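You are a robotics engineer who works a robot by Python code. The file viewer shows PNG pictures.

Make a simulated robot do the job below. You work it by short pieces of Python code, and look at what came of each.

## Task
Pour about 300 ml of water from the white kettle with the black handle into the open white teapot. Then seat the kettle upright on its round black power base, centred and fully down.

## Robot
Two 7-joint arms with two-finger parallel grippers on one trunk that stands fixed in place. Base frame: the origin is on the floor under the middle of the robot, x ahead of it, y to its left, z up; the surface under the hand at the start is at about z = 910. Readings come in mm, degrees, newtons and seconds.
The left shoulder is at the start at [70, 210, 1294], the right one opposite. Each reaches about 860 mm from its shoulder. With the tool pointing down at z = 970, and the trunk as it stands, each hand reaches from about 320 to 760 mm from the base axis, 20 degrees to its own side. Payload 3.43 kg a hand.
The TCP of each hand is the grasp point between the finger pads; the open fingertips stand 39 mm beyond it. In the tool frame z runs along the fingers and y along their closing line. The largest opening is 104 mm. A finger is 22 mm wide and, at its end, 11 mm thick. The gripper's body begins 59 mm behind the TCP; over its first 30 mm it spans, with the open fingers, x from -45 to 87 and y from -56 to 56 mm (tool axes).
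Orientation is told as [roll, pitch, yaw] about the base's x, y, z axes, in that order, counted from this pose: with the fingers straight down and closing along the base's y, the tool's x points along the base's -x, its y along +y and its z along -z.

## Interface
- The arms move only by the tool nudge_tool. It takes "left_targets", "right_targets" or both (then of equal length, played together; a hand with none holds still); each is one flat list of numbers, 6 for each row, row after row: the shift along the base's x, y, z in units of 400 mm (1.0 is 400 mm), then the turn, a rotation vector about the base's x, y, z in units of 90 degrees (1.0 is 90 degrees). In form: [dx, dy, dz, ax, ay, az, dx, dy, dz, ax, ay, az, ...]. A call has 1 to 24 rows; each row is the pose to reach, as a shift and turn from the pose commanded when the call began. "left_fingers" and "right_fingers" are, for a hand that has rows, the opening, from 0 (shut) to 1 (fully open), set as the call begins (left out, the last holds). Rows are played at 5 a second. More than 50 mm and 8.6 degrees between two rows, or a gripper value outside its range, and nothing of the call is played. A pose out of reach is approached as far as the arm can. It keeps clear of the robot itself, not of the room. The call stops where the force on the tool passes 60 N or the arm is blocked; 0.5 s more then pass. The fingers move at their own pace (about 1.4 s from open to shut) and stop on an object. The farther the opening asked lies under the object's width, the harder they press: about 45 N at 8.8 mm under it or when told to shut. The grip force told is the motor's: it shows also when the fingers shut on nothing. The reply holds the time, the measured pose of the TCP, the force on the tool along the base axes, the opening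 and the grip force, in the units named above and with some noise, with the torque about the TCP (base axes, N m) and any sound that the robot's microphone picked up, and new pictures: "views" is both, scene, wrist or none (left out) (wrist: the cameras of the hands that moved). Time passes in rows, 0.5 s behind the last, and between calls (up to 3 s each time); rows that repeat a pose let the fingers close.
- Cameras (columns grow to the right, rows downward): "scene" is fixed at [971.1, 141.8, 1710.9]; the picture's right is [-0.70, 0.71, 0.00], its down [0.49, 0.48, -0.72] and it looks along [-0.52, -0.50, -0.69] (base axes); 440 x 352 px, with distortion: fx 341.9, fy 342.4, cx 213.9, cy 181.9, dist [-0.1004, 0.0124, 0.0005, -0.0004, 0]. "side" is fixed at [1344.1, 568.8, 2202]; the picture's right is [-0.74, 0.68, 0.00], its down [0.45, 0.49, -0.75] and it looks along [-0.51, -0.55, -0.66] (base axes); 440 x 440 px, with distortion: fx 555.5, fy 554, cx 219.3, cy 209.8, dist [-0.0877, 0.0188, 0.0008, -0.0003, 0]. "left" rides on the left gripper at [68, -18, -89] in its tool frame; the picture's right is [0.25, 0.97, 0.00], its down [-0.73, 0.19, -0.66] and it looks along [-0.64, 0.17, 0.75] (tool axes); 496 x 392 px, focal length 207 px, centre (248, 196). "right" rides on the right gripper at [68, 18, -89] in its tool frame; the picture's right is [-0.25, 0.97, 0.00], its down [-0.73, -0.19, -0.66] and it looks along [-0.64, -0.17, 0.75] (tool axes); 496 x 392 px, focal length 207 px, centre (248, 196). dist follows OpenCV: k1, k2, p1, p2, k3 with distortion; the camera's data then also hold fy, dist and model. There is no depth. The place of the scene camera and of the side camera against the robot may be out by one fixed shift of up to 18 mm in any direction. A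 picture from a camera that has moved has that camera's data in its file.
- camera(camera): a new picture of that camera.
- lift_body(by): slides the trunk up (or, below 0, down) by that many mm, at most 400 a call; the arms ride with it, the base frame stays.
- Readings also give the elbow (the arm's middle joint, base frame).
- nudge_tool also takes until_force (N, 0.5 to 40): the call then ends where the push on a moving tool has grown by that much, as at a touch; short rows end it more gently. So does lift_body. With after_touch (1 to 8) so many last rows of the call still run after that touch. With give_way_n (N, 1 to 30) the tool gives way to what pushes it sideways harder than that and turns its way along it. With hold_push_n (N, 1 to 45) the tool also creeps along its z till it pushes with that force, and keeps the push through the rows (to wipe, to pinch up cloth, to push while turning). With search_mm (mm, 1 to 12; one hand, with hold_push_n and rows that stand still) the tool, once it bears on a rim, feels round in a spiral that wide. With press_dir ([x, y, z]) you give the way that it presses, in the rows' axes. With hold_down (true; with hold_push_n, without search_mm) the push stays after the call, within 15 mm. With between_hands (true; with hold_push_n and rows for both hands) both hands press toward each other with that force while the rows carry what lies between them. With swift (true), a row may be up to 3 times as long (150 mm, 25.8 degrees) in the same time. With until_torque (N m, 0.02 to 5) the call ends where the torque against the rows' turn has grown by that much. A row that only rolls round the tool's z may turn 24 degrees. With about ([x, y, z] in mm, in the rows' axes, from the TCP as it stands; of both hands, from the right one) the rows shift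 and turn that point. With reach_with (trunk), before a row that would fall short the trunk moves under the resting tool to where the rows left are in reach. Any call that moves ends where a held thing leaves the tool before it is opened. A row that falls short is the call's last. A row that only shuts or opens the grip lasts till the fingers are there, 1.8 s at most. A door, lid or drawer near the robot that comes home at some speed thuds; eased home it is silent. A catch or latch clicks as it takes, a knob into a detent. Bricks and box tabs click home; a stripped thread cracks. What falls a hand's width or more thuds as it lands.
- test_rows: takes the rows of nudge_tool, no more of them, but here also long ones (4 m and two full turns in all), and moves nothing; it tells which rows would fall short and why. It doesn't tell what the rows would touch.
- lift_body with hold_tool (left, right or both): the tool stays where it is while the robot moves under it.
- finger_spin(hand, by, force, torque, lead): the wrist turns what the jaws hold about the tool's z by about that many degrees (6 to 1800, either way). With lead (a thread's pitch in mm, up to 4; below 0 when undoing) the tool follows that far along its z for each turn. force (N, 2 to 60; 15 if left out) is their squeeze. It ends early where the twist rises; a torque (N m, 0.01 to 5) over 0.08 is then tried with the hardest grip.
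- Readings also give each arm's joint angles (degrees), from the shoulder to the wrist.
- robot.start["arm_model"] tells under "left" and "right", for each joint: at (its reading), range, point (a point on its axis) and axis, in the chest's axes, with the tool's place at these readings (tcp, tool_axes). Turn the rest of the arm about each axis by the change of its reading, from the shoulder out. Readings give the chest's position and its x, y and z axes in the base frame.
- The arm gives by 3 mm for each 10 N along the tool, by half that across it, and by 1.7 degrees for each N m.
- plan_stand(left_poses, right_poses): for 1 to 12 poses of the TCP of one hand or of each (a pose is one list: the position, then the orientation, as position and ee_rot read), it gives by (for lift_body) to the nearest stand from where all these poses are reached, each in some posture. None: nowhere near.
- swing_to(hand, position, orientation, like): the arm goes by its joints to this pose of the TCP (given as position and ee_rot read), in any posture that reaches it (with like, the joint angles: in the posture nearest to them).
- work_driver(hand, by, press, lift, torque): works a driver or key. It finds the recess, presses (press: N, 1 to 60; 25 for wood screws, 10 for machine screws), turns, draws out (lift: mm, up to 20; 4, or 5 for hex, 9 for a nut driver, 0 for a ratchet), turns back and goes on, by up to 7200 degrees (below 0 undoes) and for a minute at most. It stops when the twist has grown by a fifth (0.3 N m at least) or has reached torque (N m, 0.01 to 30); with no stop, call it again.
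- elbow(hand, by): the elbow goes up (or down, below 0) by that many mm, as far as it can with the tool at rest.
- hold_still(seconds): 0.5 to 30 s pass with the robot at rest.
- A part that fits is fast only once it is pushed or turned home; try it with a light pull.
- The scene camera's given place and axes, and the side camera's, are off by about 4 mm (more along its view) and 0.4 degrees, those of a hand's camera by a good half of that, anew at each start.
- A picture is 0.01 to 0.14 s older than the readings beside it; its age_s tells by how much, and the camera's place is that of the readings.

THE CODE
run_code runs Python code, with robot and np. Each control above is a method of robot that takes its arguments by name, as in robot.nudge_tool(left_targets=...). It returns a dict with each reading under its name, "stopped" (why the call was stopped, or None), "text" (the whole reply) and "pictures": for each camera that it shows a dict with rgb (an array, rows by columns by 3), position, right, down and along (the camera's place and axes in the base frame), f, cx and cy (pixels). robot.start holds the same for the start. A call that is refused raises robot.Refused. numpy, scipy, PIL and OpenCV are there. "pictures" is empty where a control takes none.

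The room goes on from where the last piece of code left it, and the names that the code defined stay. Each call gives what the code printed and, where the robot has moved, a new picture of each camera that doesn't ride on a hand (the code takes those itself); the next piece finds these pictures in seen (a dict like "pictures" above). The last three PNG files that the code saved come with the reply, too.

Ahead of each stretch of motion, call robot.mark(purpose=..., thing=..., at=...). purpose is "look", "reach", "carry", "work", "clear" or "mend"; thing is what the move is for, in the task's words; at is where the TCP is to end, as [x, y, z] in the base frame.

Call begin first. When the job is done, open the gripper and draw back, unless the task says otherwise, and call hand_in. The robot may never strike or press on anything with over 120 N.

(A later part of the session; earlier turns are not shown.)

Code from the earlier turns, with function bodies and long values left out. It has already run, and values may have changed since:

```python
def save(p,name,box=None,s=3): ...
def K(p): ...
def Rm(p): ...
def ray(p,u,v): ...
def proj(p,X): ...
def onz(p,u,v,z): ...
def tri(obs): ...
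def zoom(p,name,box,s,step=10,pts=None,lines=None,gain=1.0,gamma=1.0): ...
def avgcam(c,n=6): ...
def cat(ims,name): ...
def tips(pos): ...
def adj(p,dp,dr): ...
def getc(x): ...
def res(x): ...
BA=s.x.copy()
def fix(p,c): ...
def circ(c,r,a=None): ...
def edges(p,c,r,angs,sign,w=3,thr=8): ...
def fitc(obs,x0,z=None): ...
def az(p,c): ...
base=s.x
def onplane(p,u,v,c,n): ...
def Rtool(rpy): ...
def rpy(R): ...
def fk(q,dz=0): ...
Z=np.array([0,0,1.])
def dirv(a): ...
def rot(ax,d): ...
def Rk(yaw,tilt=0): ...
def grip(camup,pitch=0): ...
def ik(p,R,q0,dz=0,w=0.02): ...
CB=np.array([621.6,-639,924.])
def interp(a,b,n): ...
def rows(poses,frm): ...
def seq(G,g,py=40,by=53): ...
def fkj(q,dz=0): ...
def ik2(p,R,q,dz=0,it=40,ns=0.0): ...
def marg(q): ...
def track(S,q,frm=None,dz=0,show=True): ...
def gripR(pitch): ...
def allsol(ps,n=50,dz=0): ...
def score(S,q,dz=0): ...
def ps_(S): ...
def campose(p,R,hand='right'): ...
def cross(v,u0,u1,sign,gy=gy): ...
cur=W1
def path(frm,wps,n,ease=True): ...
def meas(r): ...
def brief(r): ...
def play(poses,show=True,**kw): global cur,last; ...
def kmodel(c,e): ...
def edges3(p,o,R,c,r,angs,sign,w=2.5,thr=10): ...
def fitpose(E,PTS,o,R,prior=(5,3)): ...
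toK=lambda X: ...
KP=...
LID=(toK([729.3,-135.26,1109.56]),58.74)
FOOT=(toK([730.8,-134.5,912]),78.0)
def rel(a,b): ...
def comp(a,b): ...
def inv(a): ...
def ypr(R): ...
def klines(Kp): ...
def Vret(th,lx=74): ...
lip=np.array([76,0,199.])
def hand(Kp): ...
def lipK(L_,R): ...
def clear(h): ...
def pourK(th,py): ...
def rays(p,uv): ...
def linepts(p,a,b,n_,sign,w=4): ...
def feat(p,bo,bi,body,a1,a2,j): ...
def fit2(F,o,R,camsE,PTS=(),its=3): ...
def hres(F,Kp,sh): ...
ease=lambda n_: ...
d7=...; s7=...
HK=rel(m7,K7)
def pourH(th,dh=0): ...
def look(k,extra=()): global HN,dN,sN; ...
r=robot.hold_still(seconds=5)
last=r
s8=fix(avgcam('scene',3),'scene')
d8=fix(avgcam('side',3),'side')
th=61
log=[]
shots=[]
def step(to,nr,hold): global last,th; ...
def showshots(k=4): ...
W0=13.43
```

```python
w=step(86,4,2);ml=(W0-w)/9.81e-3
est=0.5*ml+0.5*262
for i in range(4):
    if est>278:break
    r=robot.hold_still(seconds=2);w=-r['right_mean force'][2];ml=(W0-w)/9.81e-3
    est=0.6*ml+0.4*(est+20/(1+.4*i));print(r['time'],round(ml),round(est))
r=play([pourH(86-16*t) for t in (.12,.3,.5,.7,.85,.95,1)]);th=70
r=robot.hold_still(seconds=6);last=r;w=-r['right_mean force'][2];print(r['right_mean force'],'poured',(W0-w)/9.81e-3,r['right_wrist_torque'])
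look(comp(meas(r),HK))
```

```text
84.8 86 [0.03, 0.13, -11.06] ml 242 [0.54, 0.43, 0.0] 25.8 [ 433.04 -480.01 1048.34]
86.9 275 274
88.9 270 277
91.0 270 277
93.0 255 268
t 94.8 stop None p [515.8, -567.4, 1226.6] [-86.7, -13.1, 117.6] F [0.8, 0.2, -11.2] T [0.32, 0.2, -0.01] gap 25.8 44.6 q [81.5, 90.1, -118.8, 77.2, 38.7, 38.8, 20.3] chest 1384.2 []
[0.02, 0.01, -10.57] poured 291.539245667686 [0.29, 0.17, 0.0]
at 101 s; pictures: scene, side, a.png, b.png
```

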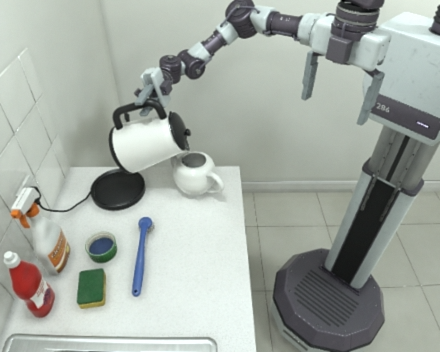

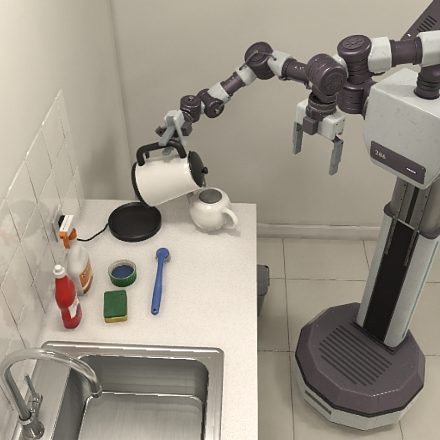

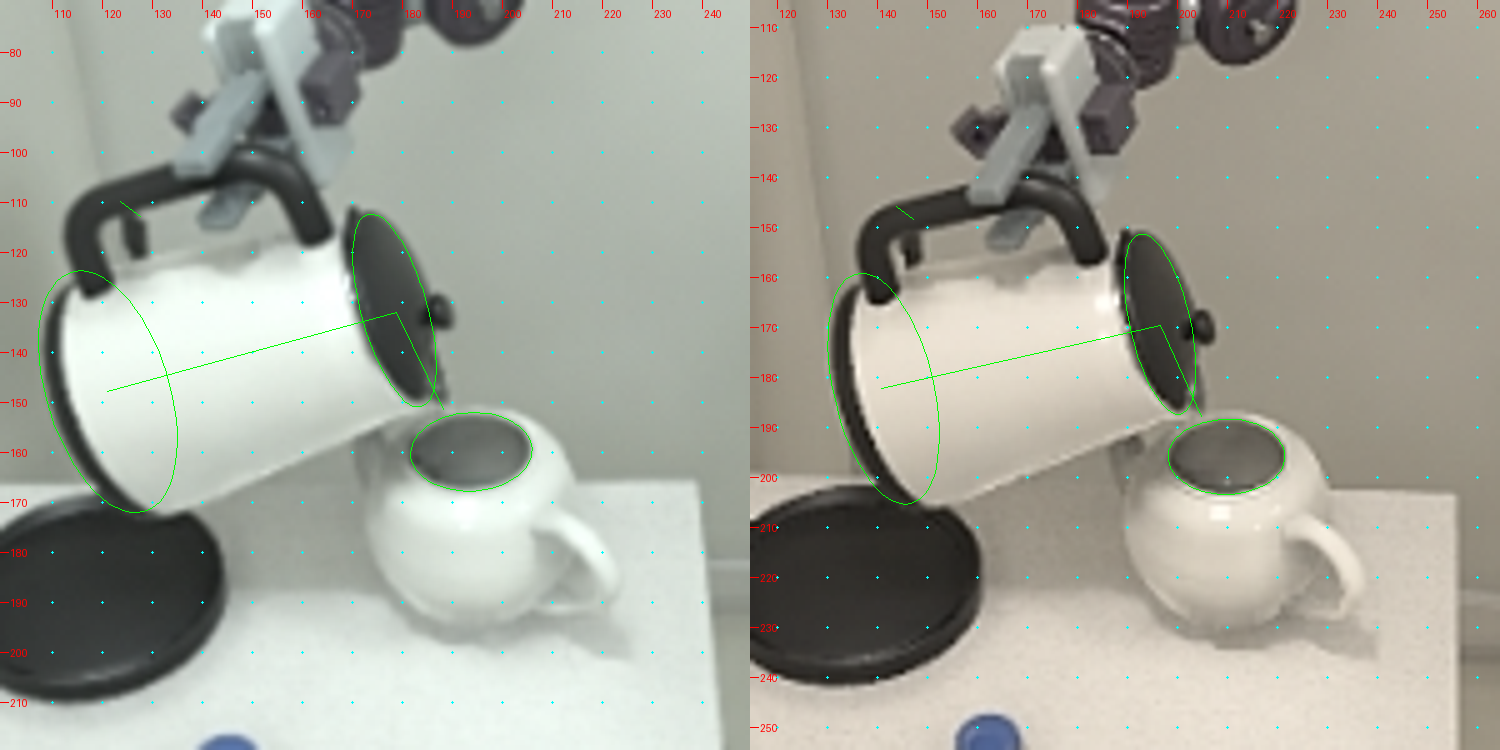

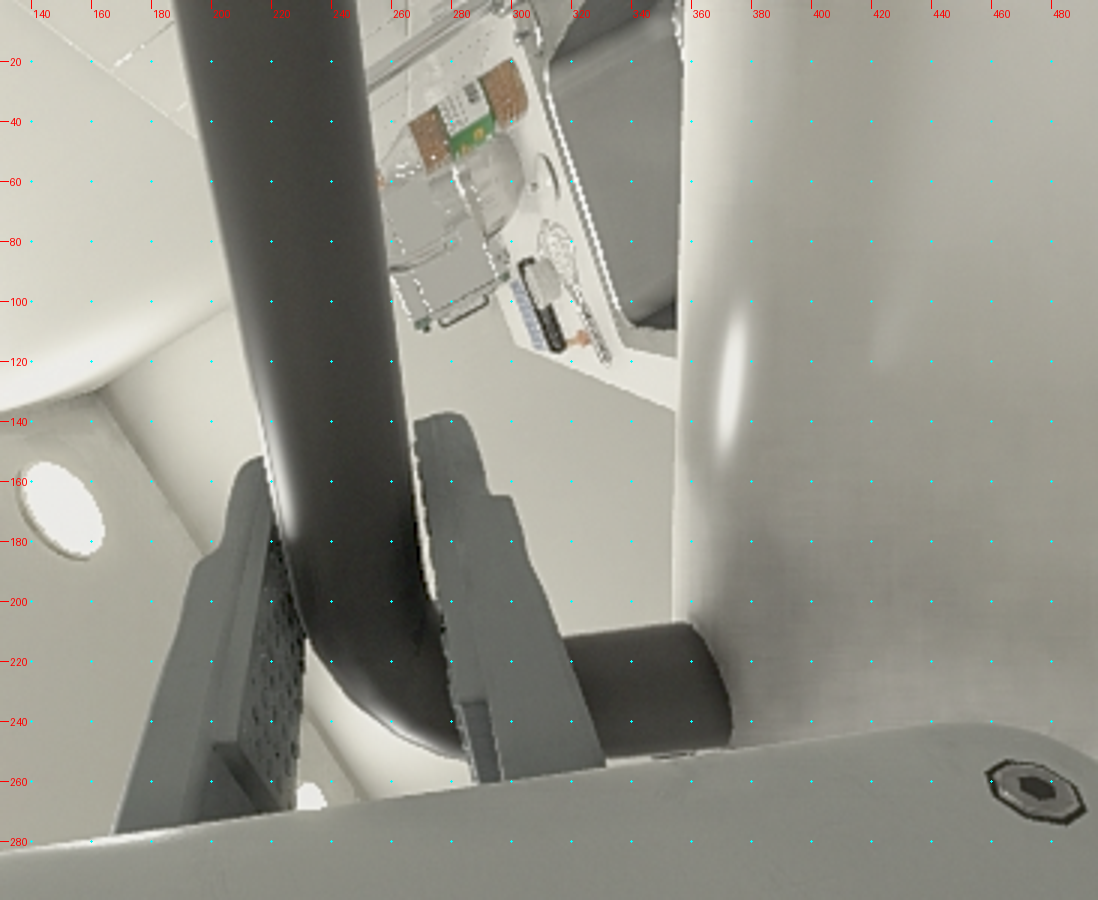

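```python
r=robot.hold_still(seconds=10);last=r;w=-r['right_mean force'][2];print(r['right_mean force'],'poured',(W0-w)/9.81e-3,r['left_mean force'])
```

```text
[0.06, 0.0, -10.69] poured 279.3068297655454 [0.06, 0.07, -0.03]
at 111 s; pictures: scene, side
```

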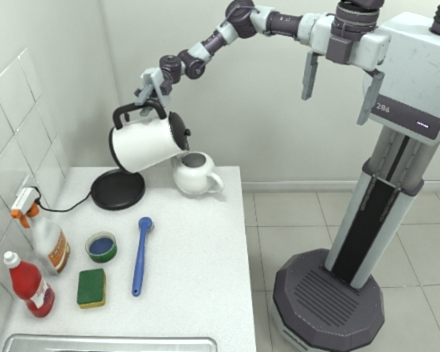

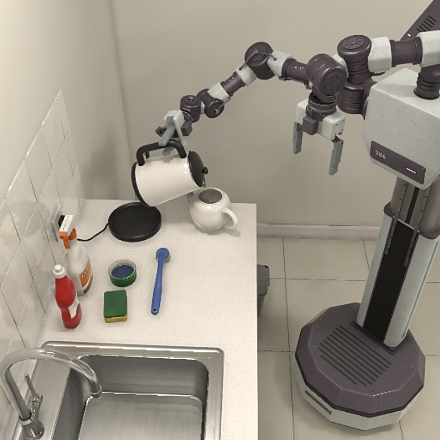

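```python
r=play([pourH(70+17.4*t) for t in ease(13)]+[pourH(87.4)]*9)
r=play([pourH(87.4-17.4*t) for t in (.12,.3,.5,.7,.85,.95,1)]);th=70
r=robot.hold_still(seconds=8);last=r;w=-r['right_mean force'][2];print(r['right_mean force'],'poured',(W0-w)/9.81e-3,r['right_wrist_torque'])
m9=meas(r);look(comp(m9,HK))
F9=feat(HN,((188,5),(219,160)),((247.7,5),(266.5,160)),((357.5,5),(354.5,180)),((325,211),(355,207)),((336,250.5),(370,248.5)),((373.5,236),(373.5,240)))
k,_,a_,b_=fit2(F9,*comp(m9,HK),[]);print('hand only',k[0],ypr(k[1]),a_)
HK7=HK;HK=rel(m9,k)
for by in (70,80):
    wp=[pourH(52,12),hand((np.array([575,-645,1030.]),Rk(117,28))),hand((np.array([612,-640,1022.]),Rk(92,6))),hand((np.array([*CB[:2],1020.]),Rk(by,0)))]
    ps=path(cur,wp,22);print([clear(h) for h in ps])
    print(robot.test_rows(right_targets=rows(ps+[hand((CB+30*Z,Rk(by))),hand((CB,Rk(by)))],cur))['text'])
```

```text
t 115.3 stop None p [479.1, -523.6, 1242.3] [-90.6, 3.5, 117.8] F [0.9, -0.3, -11.5] T [0.55, 0.41, -0.02] gap 25.8 44.5 q [83.8, 98.6, -118.5, 94.6, 34.2, 32.5, -5.4] chest 1383.9 []
t 117.4 stop None p [515.5, -566.4, 1224.0] [-86.7, -13.2, 117.5] F [-0.5, -0.7, -10.6] T [0.34, 0.21, -0.03] gap 25.8 44.9 q [83.9, 90.1, -121.5, 77.3, 39.0, 38.5, 20.2] chest 1383.9 []
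[0.0, -0.02, -10.56] poured 292.55861365953103 [0.29, 0.18, 0.0]
hand only [ 572.43 -640.26 1057.85] [131.59  68.63  -0.01] 0.30826186330228206
[(30, 133, 983), (31, 134, 983), (32, 137, 982), (34, 140, 981), (36, 143, 980), (39, 148, 981), (42, 152, 982), (46, 157, 984), (51, 159, 987), (57, 159, 990), (65, 157, 994), (75, 153, 998), (85, 147, 1002), (93, 141, 1007), (99, 135, 1012), (102, 127, 1016), (99, 118, 1018), (92, 109, 1019), (86, 102, 1020), (82, 97, 1020), (79, 94, 1020), (78, 93, 1020)]
right hand would fall short: row 14 (row 14: the arm is stretched; short by 11.0 mm and 4.0 degrees; another posture of the arm reaches the last pose; with reach_with the robot looks for a place from which the rows are in reach)
[(30, 133, 983), (31, 134, 983), (32, 136, 982), (34, 139, 981), (36, 143, 980), (38, 146, 981), (41, 151, 981), (45, 155, 983), (49, 159, 985), (54, 159, 988), (60, 158, 992), (68, 156, 995), (76, 151, 999), (85, 146, 1002), (92, 141, 1006), (97, 136, 1011), (101, 131, 1015), (104, 125, 1017), (102, 120, 1018), (98, 115, 1019), (96, 113, 1020), (96, 112, 1020)]
right hand would fall short: row 24 (row 24: the arm is stretched; short by 29.0 mm and 0.0 degrees; the last pose is in reach with the trunk moved by -50.0 mm; with reach_with the robot looks for a place from which the rows are in reach)
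at 125 s; pictures: scene, side, a.png, b.png
```

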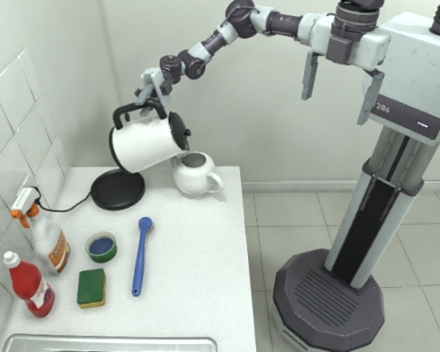

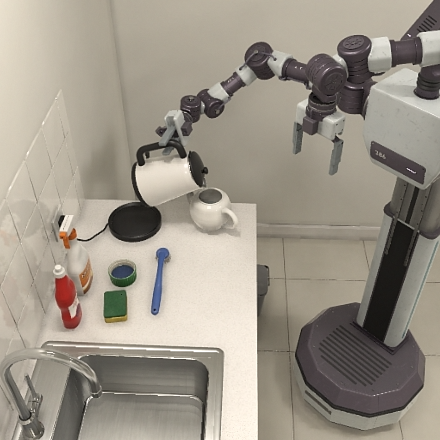

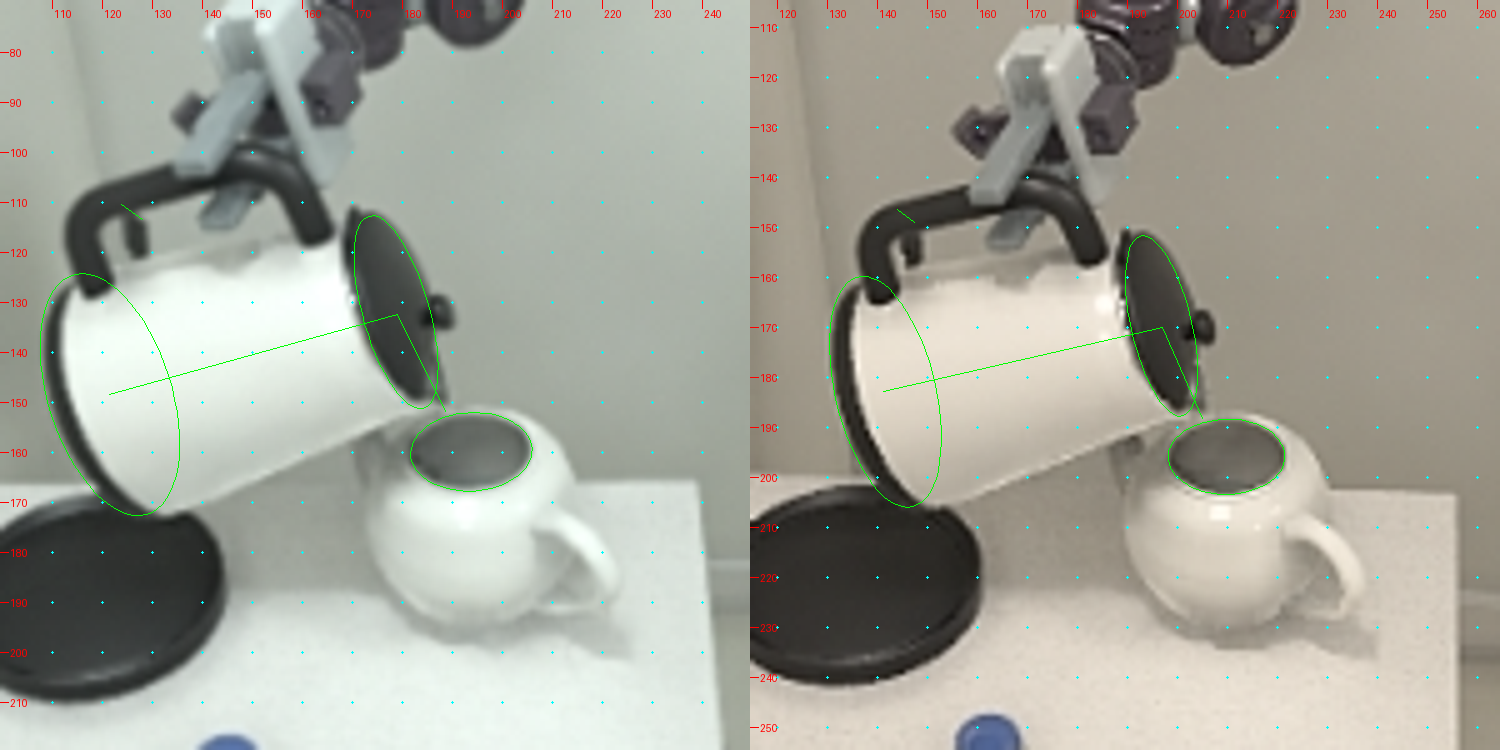

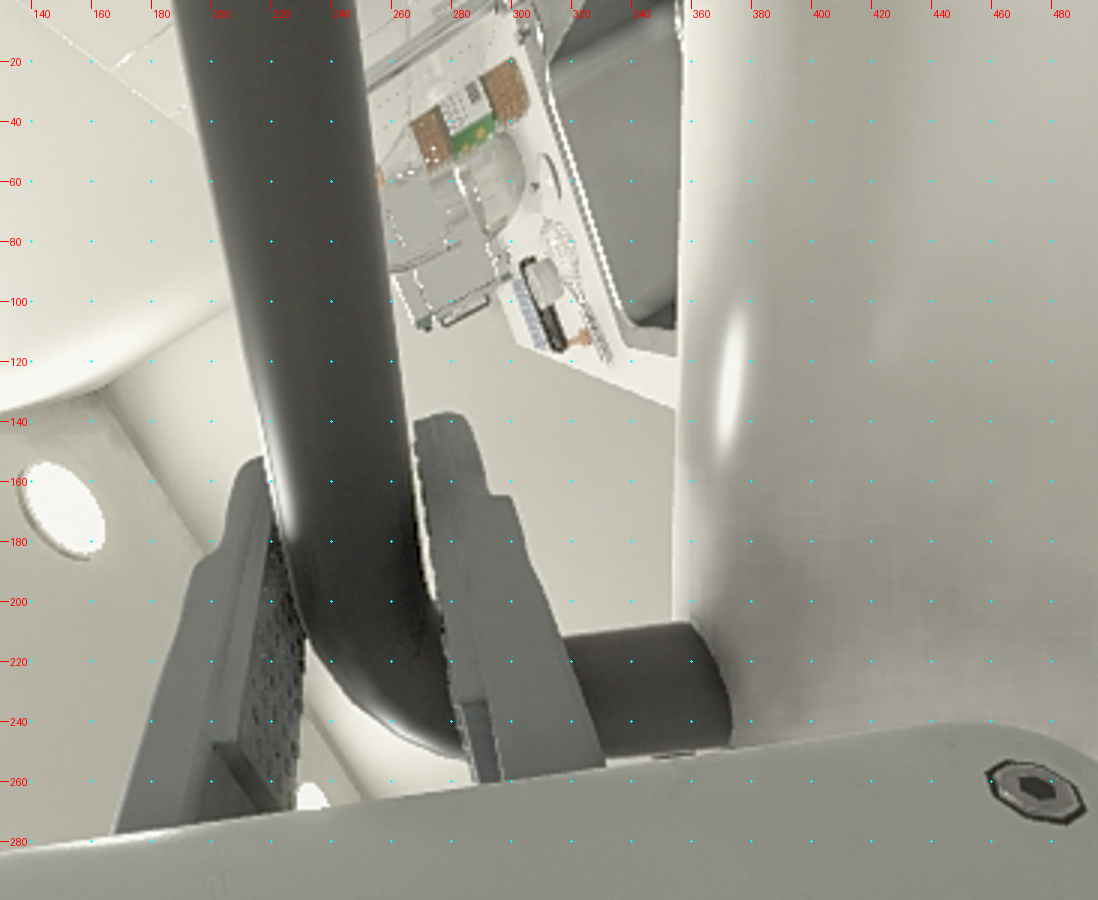

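```python
by=78
wp=[hand((np.array([568,-632,1045.]),Rk(126,50))),hand((np.array([582,-640,1032.]),Rk(110,26))),hand((np.array([610,-640,1023.]),Rk(90,6))),hand((np.array([*CB[:2],1020.]),Rk(by,-3)))]
ps=path(cur,wp,22);print([clear(h)[0] for h in ps])
tt=robot.test_rows(right_targets=rows(ps,cur))['text'];print(tt)
if 'every row' in tt and min(clear(h)[0] for h in ps)>22:
    robot.mark(purpose='carry',thing='white kettle to its round black power base',at=[float(x) for x in hand((CB,Rk(by)))[0]])
    r=play(ps)
    m10=meas(r);K10=comp(m10,HK)
    sN=fix(avgcam('scene',3),'scene');dN=fix(avgcam('side',3),'side');HN=avgcam('right',2)
    ln=klines(K10)+[circ(base,base[3])]
    cat([zoom(sN,None,(40,70,190,220),5,gamma=.8,lines=ln),zoom(dN,None,(65,105,215,255),5,gamma=.8,lines=ln)],'a.png')
    zoom(HN,'b.png',(130,0,496,300),3,step=20,gamma=.6)
```

```text
[30, 31, 33, 35, 38, 40, 44, 48, 53, 59, 65, 72, 78, 85, 91, 96, 100, 101, 97, 94, 93, 92]
every row is in reach
t 130.5 stop None p [600.6, -766.9, 1159.6] [-21.0, -75.5, 8.5] F [-0.3, -0.4, -11.0] T [-1.11, 0.13, -0.04] gap 25.8 45.2 q [61.3, 71.2, -93.7, 39.2, 18.6, 17.1, 98.7] chest 1384.2 []
at 131 s; pictures: scene, side, a.png, b.png
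```

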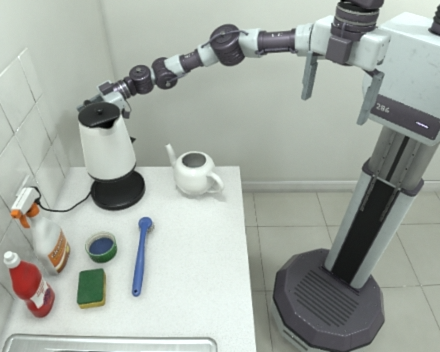

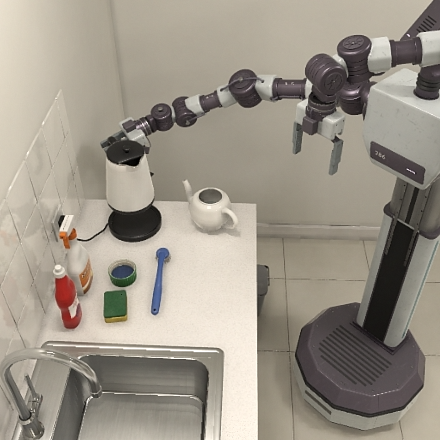

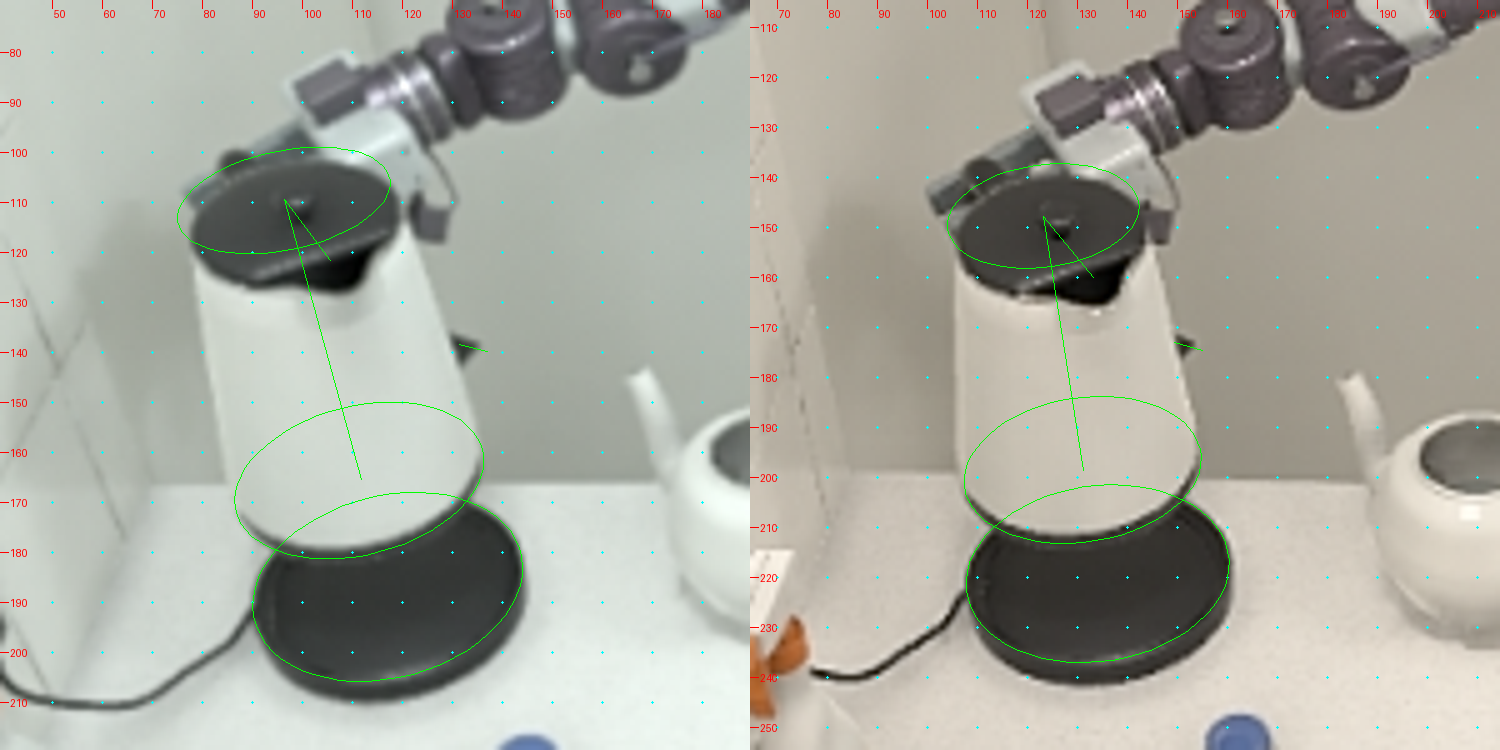

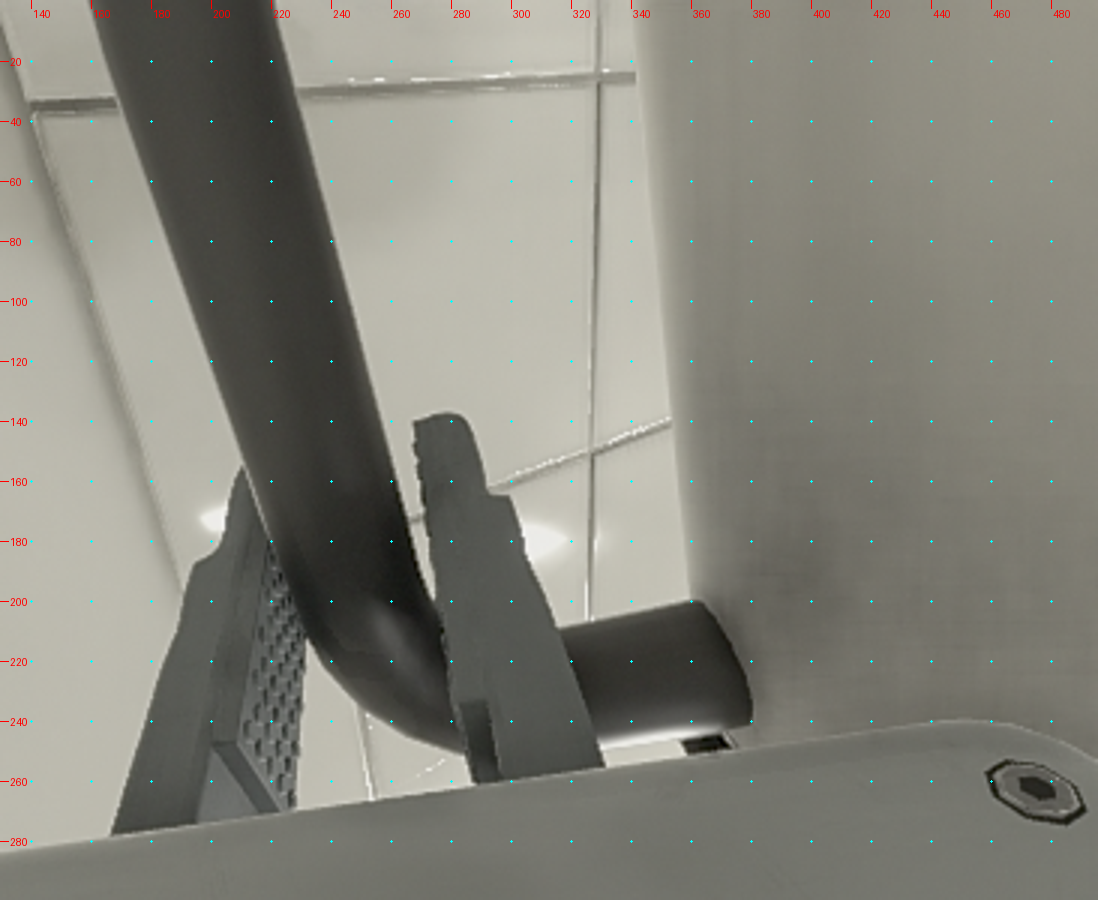

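```python
def feat10(H): return feat(H,((161,5),(212,160)),((221.5,5),(262.5,160)),((340.7,35),(358,180)),((325,207.5),(355,201)),((336,247.5),(370,242.5)),((380,231),(380,235)))
def fitall(K_,w=1):
    F=feat10(HN)
    k,_,a_,b_=fit2(F,*K_,[]);print('hand only',k[0],ypr(k[1]),a_)
    CE=[(p,LID,np.r_[60:100:8.,215:305:8]) for p in (sN,dN)]
    k2,off,a_,b_=fit2(F,*k,CE+extraE(),extraP());print('all',k2[0],ypr(k2[1]),off,a_,b_)
    return k,k2,off
extraE=lambda:[(p,FOOT,np.r_[-100:-72:6.,25:48:6]) for p in (sN,dN)]
extraP=lambda:[(sN,KP['spout'],(108,128.8)),(dN,KP['spout'],(135,166.2))]
k1,k2,off=fitall(K10)
ln=klines((k2[0]+off,k2[1]))+[circ(base,base[3])]
cat([zoom(sN,None,(65,90,155,220),8,gamma=.8,lines=ln),zoom(dN,None,(90,125,180,255),8,gamma=.8,lines=ln)],'a.png')
LN=adj(avgcam('left',3),BA[15:18],BA[18:21]);zoom(LN,'b.png',(0,0,120,130),7,lines=ln+[circ([*base[:2],909],base[3])],gamma=.6)
```

```text
hand only [ 614.05 -658.44 1004.76] [80.37  4.17  0.55] 0.3167617784691785
all [ 614.1  -658.38 1004.79] [80.14  4.17  0.64] [-0.96 -1.06 -0.7 ] 0.3176150166625974 0.2520408754849332
at 131 s; pictures: a.png, b.png
```

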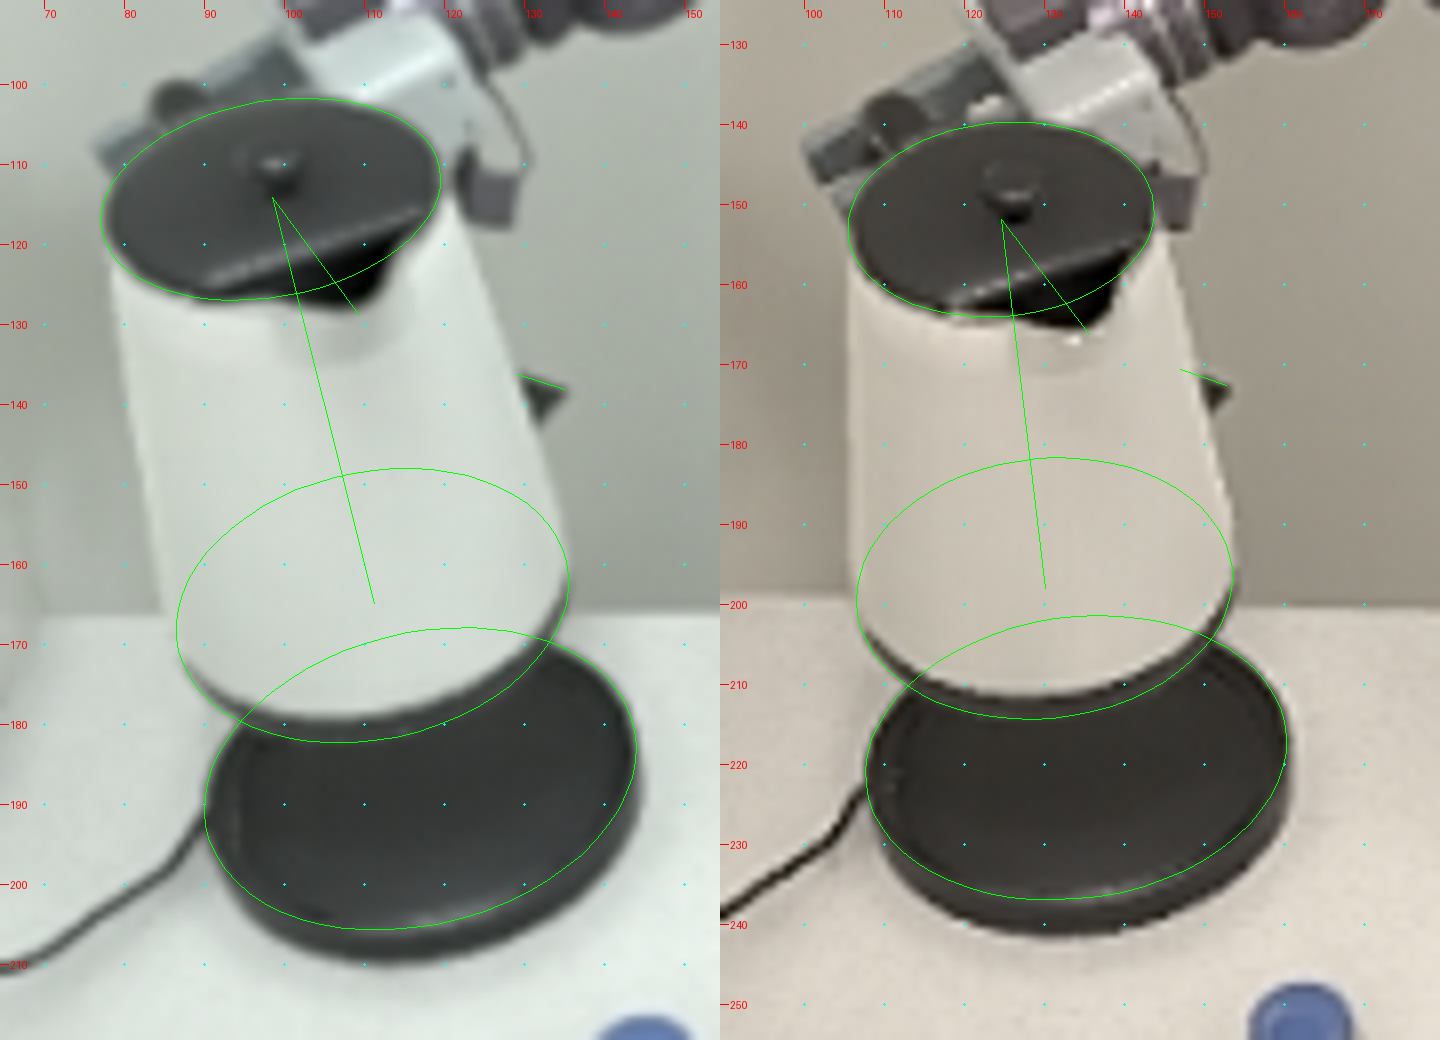

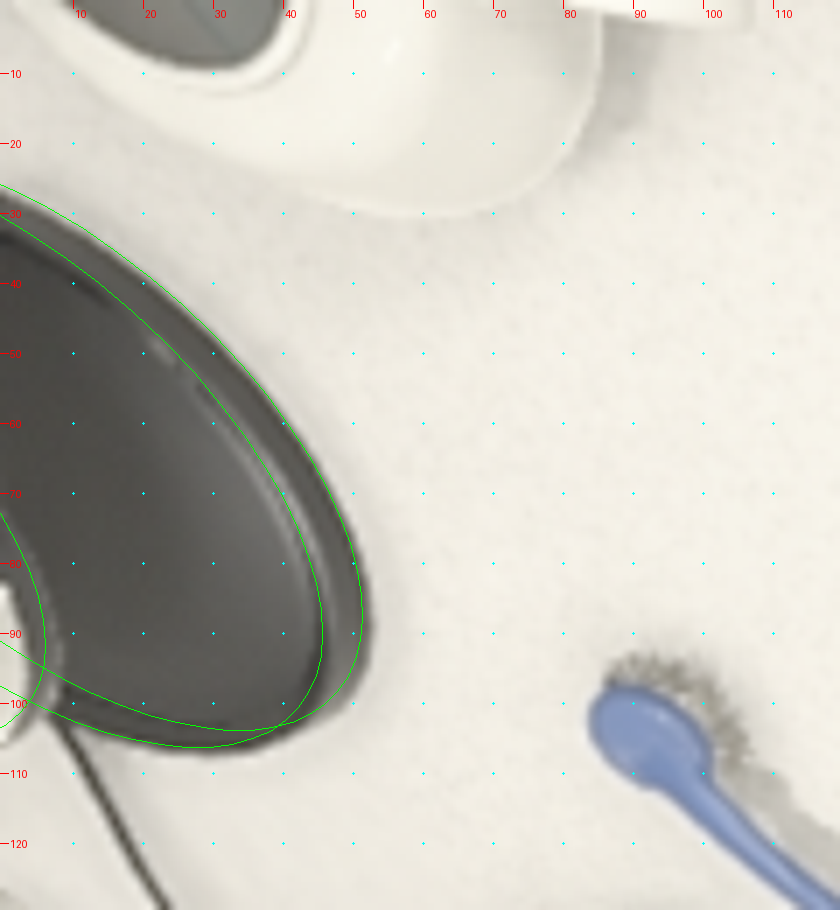

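```python
HK=rel(m10,k2)
r=robot.lift_body(by=-50);last=r;brief(r)
dcm=cur[0]-m10[0]
cur=(cur[0]-50*Z,cur[1]);print('cmd-meas',cur[0]-meas(r)[0],dcm)
CB=np.array([622.2,-638.3,924.])
tgt=hand((np.array([*CB[:2],940.]),Rk(77)))
ps=path(cur,[tgt],7)
tt=robot.test_rows(right_targets=rows(ps+[(tgt[0]-22*Z,tgt[1])],cur))['text'];print(tt,[clear(h) for h in ps])
if 'every row' in tt:
    r=play(ps)
    m11=meas(r);print('cmd-meas',cur[0]-m11[0])
    sN=fix(avgcam('scene',4),'scene');dN=fix(avgcam('side',4),'side');HN=avgcam('right',3)
    extraE=lambda:[];extraP=lambda:[]
    k1,k2,off=fitall(comp(m11,HK))
    ln=klines((k2[0]+off,k2[1]))+[circ(base,base[3])]
    cat([zoom(sN,None,(65,100,155,220),8,gamma=.7,lines=ln),zoom(dN,None,(90,135,180,255),8,gamma=.7,lines=ln)],'a.png')
    LN=adj(avgcam('left',3),BA[15:18],BA[18:21]);zoom(LN,'b.png',(0,10,100,130),7,lines=ln+[circ([*base[:2],909],base[3])],gamma=.6)
```

```text
t 131.8 stop None p [599.4, -765.8, 1111.3] [-19.1, -75.5, 6.7] F [-0.7, 0.2, -10.4] T [-1.02, 0.14, 0.01] gap 25.8 44.9 q [60.4, 71.0, -92.0, 38.7, 18.0, 18.0, 98.4] chest 1333.9 []
cmd-meas [ 1.79 -0.48 -0.82] [0.59 0.62 0.88]
every row is in reach [(113, 88, 951), (112, 85, 949), (111, 82, 947), (111, 79, 944), (110, 74, 942), (109, 70, 941), (109, 69, 940)]
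t 134.1 stop None p [599.1, -756.6, 1086.7] [-4.4, -76.6, -10.8] F [0.1, -0.8, -10.6] T [-1.09, 0.21, 0.03] gap 25.8 44.9 q [55.6, 71.3, -89.5, 43.5, 20.1, 11.2, 101.7] chest 1334.4 []
cmd-meas [-0.4   0.36 -0.2 ]
hand only [ 620.13 -637.99  940.63] [77.05  0.12  0.1 ] 0.2993907233105291
all [ 619.98 -637.97  940.68] [76.98  0.15  0.23] [ 0.73 -0.33 -1.34] 0.2991962909305719 0.18293404776176006
at 134 s; pictures: scene, side, a.png, b.png
```

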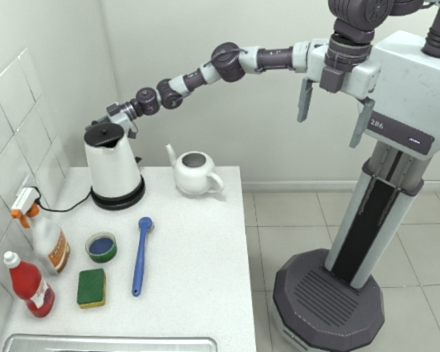

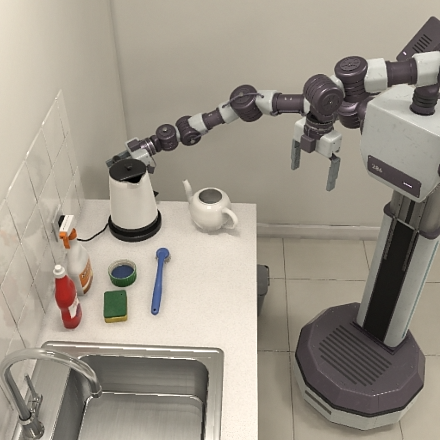

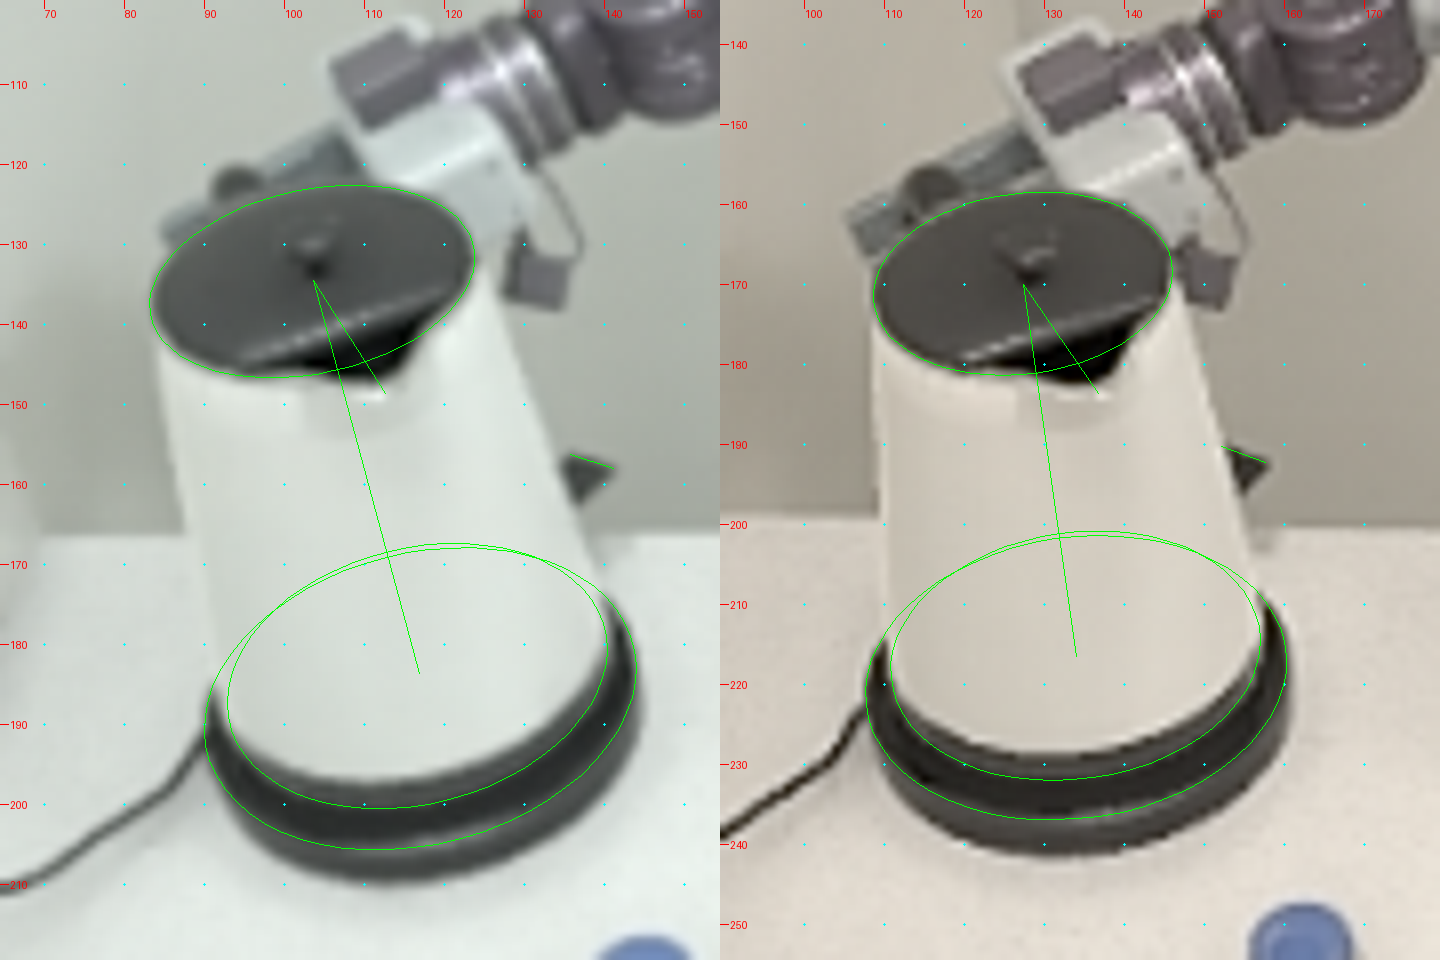

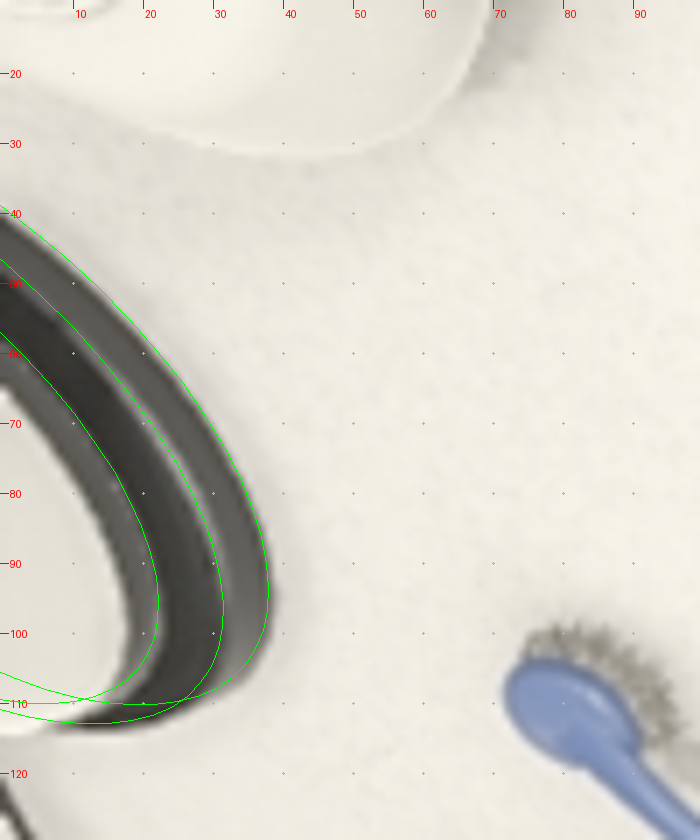

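```python
HK=rel(m11,k2)
p0=cur
ps=[(p0[0]+np.array([.9,-.6,0])*min(1,i/3)-Z*1.5*i,p0[1]) for i in range(1,17)]
r=play(ps,until_force=4)
m12=meas(r);print(comp(m12,HK)[0])
sN=fix(avgcam('scene',4),'scene');dN=fix(avgcam('side',4),'side');HN=avgcam('right',3)
k1,k2,off=fitall(comp(m12,HK))
ln=klines((k2[0]+off,k2[1]))+[circ(base,base[3])]
cat([zoom(sN,None,(65,100,155,220),8,gamma=.7,lines=ln),zoom(dN,None,(90,135,180,255),8,gamma=.6)],'a.png')
LN=adj(avgcam('left',3),BA[15:18],BA[18:21]);zoom(LN,'b.png',(0,10,100,130),7,gamma=.5)
zoom(HN,'c.png',(130,0,496,300),3,step=20,gamma=.6)
print(r['text'][:300])
```

```text
t 137.3 stop stopped in row 14 (right hand): the force on the tool changed by as much as was asked; the commanded pose now lies on the row's line, as far along as the tool got p [597.7, -756.9, 1071.7] [-2.6, -76.8, -12.8] F [-0.5, -0.2, -6.6] T [-1.01, 0.11, 0.01] gap 25.8 44.9 q [52.6, 68.5, -87.8, 38.8, 22.0, 13.1, 103.0] chest 1333.5 []
[ 619.81 -637.44  926.54]
hand only [ 621.72 -637.79  926.21] [77.   -0.25 -0.2 ] 0.3020973202985387
all [ 621.69 -637.78  926.21] [76.97 -0.24 -0.16] [ 0.23 -0.06 -1.06] 0.30169305686135645 0.1494429961586674
time: 137.3
left_position: [441.9, -64.1, 1385.4]
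left_ee_rot: [0.2, 0.2, 0.0]
left_ft_force: [0.0, 0.2, 0.3]
left_wrist_torque: [0.03, 0.0, 0.03]
left_finger_gap: 104.1
left_gripper_force: 0.0
left_joint angles: [159.5, -10.4, -137.5, 85.7, -20.2, 71.1, -156.0]
left_elbow: [211.2, 122.6, 1651.5]
ri
at 137 s; pictures: scene, side, a.png, b.png, c.png
```

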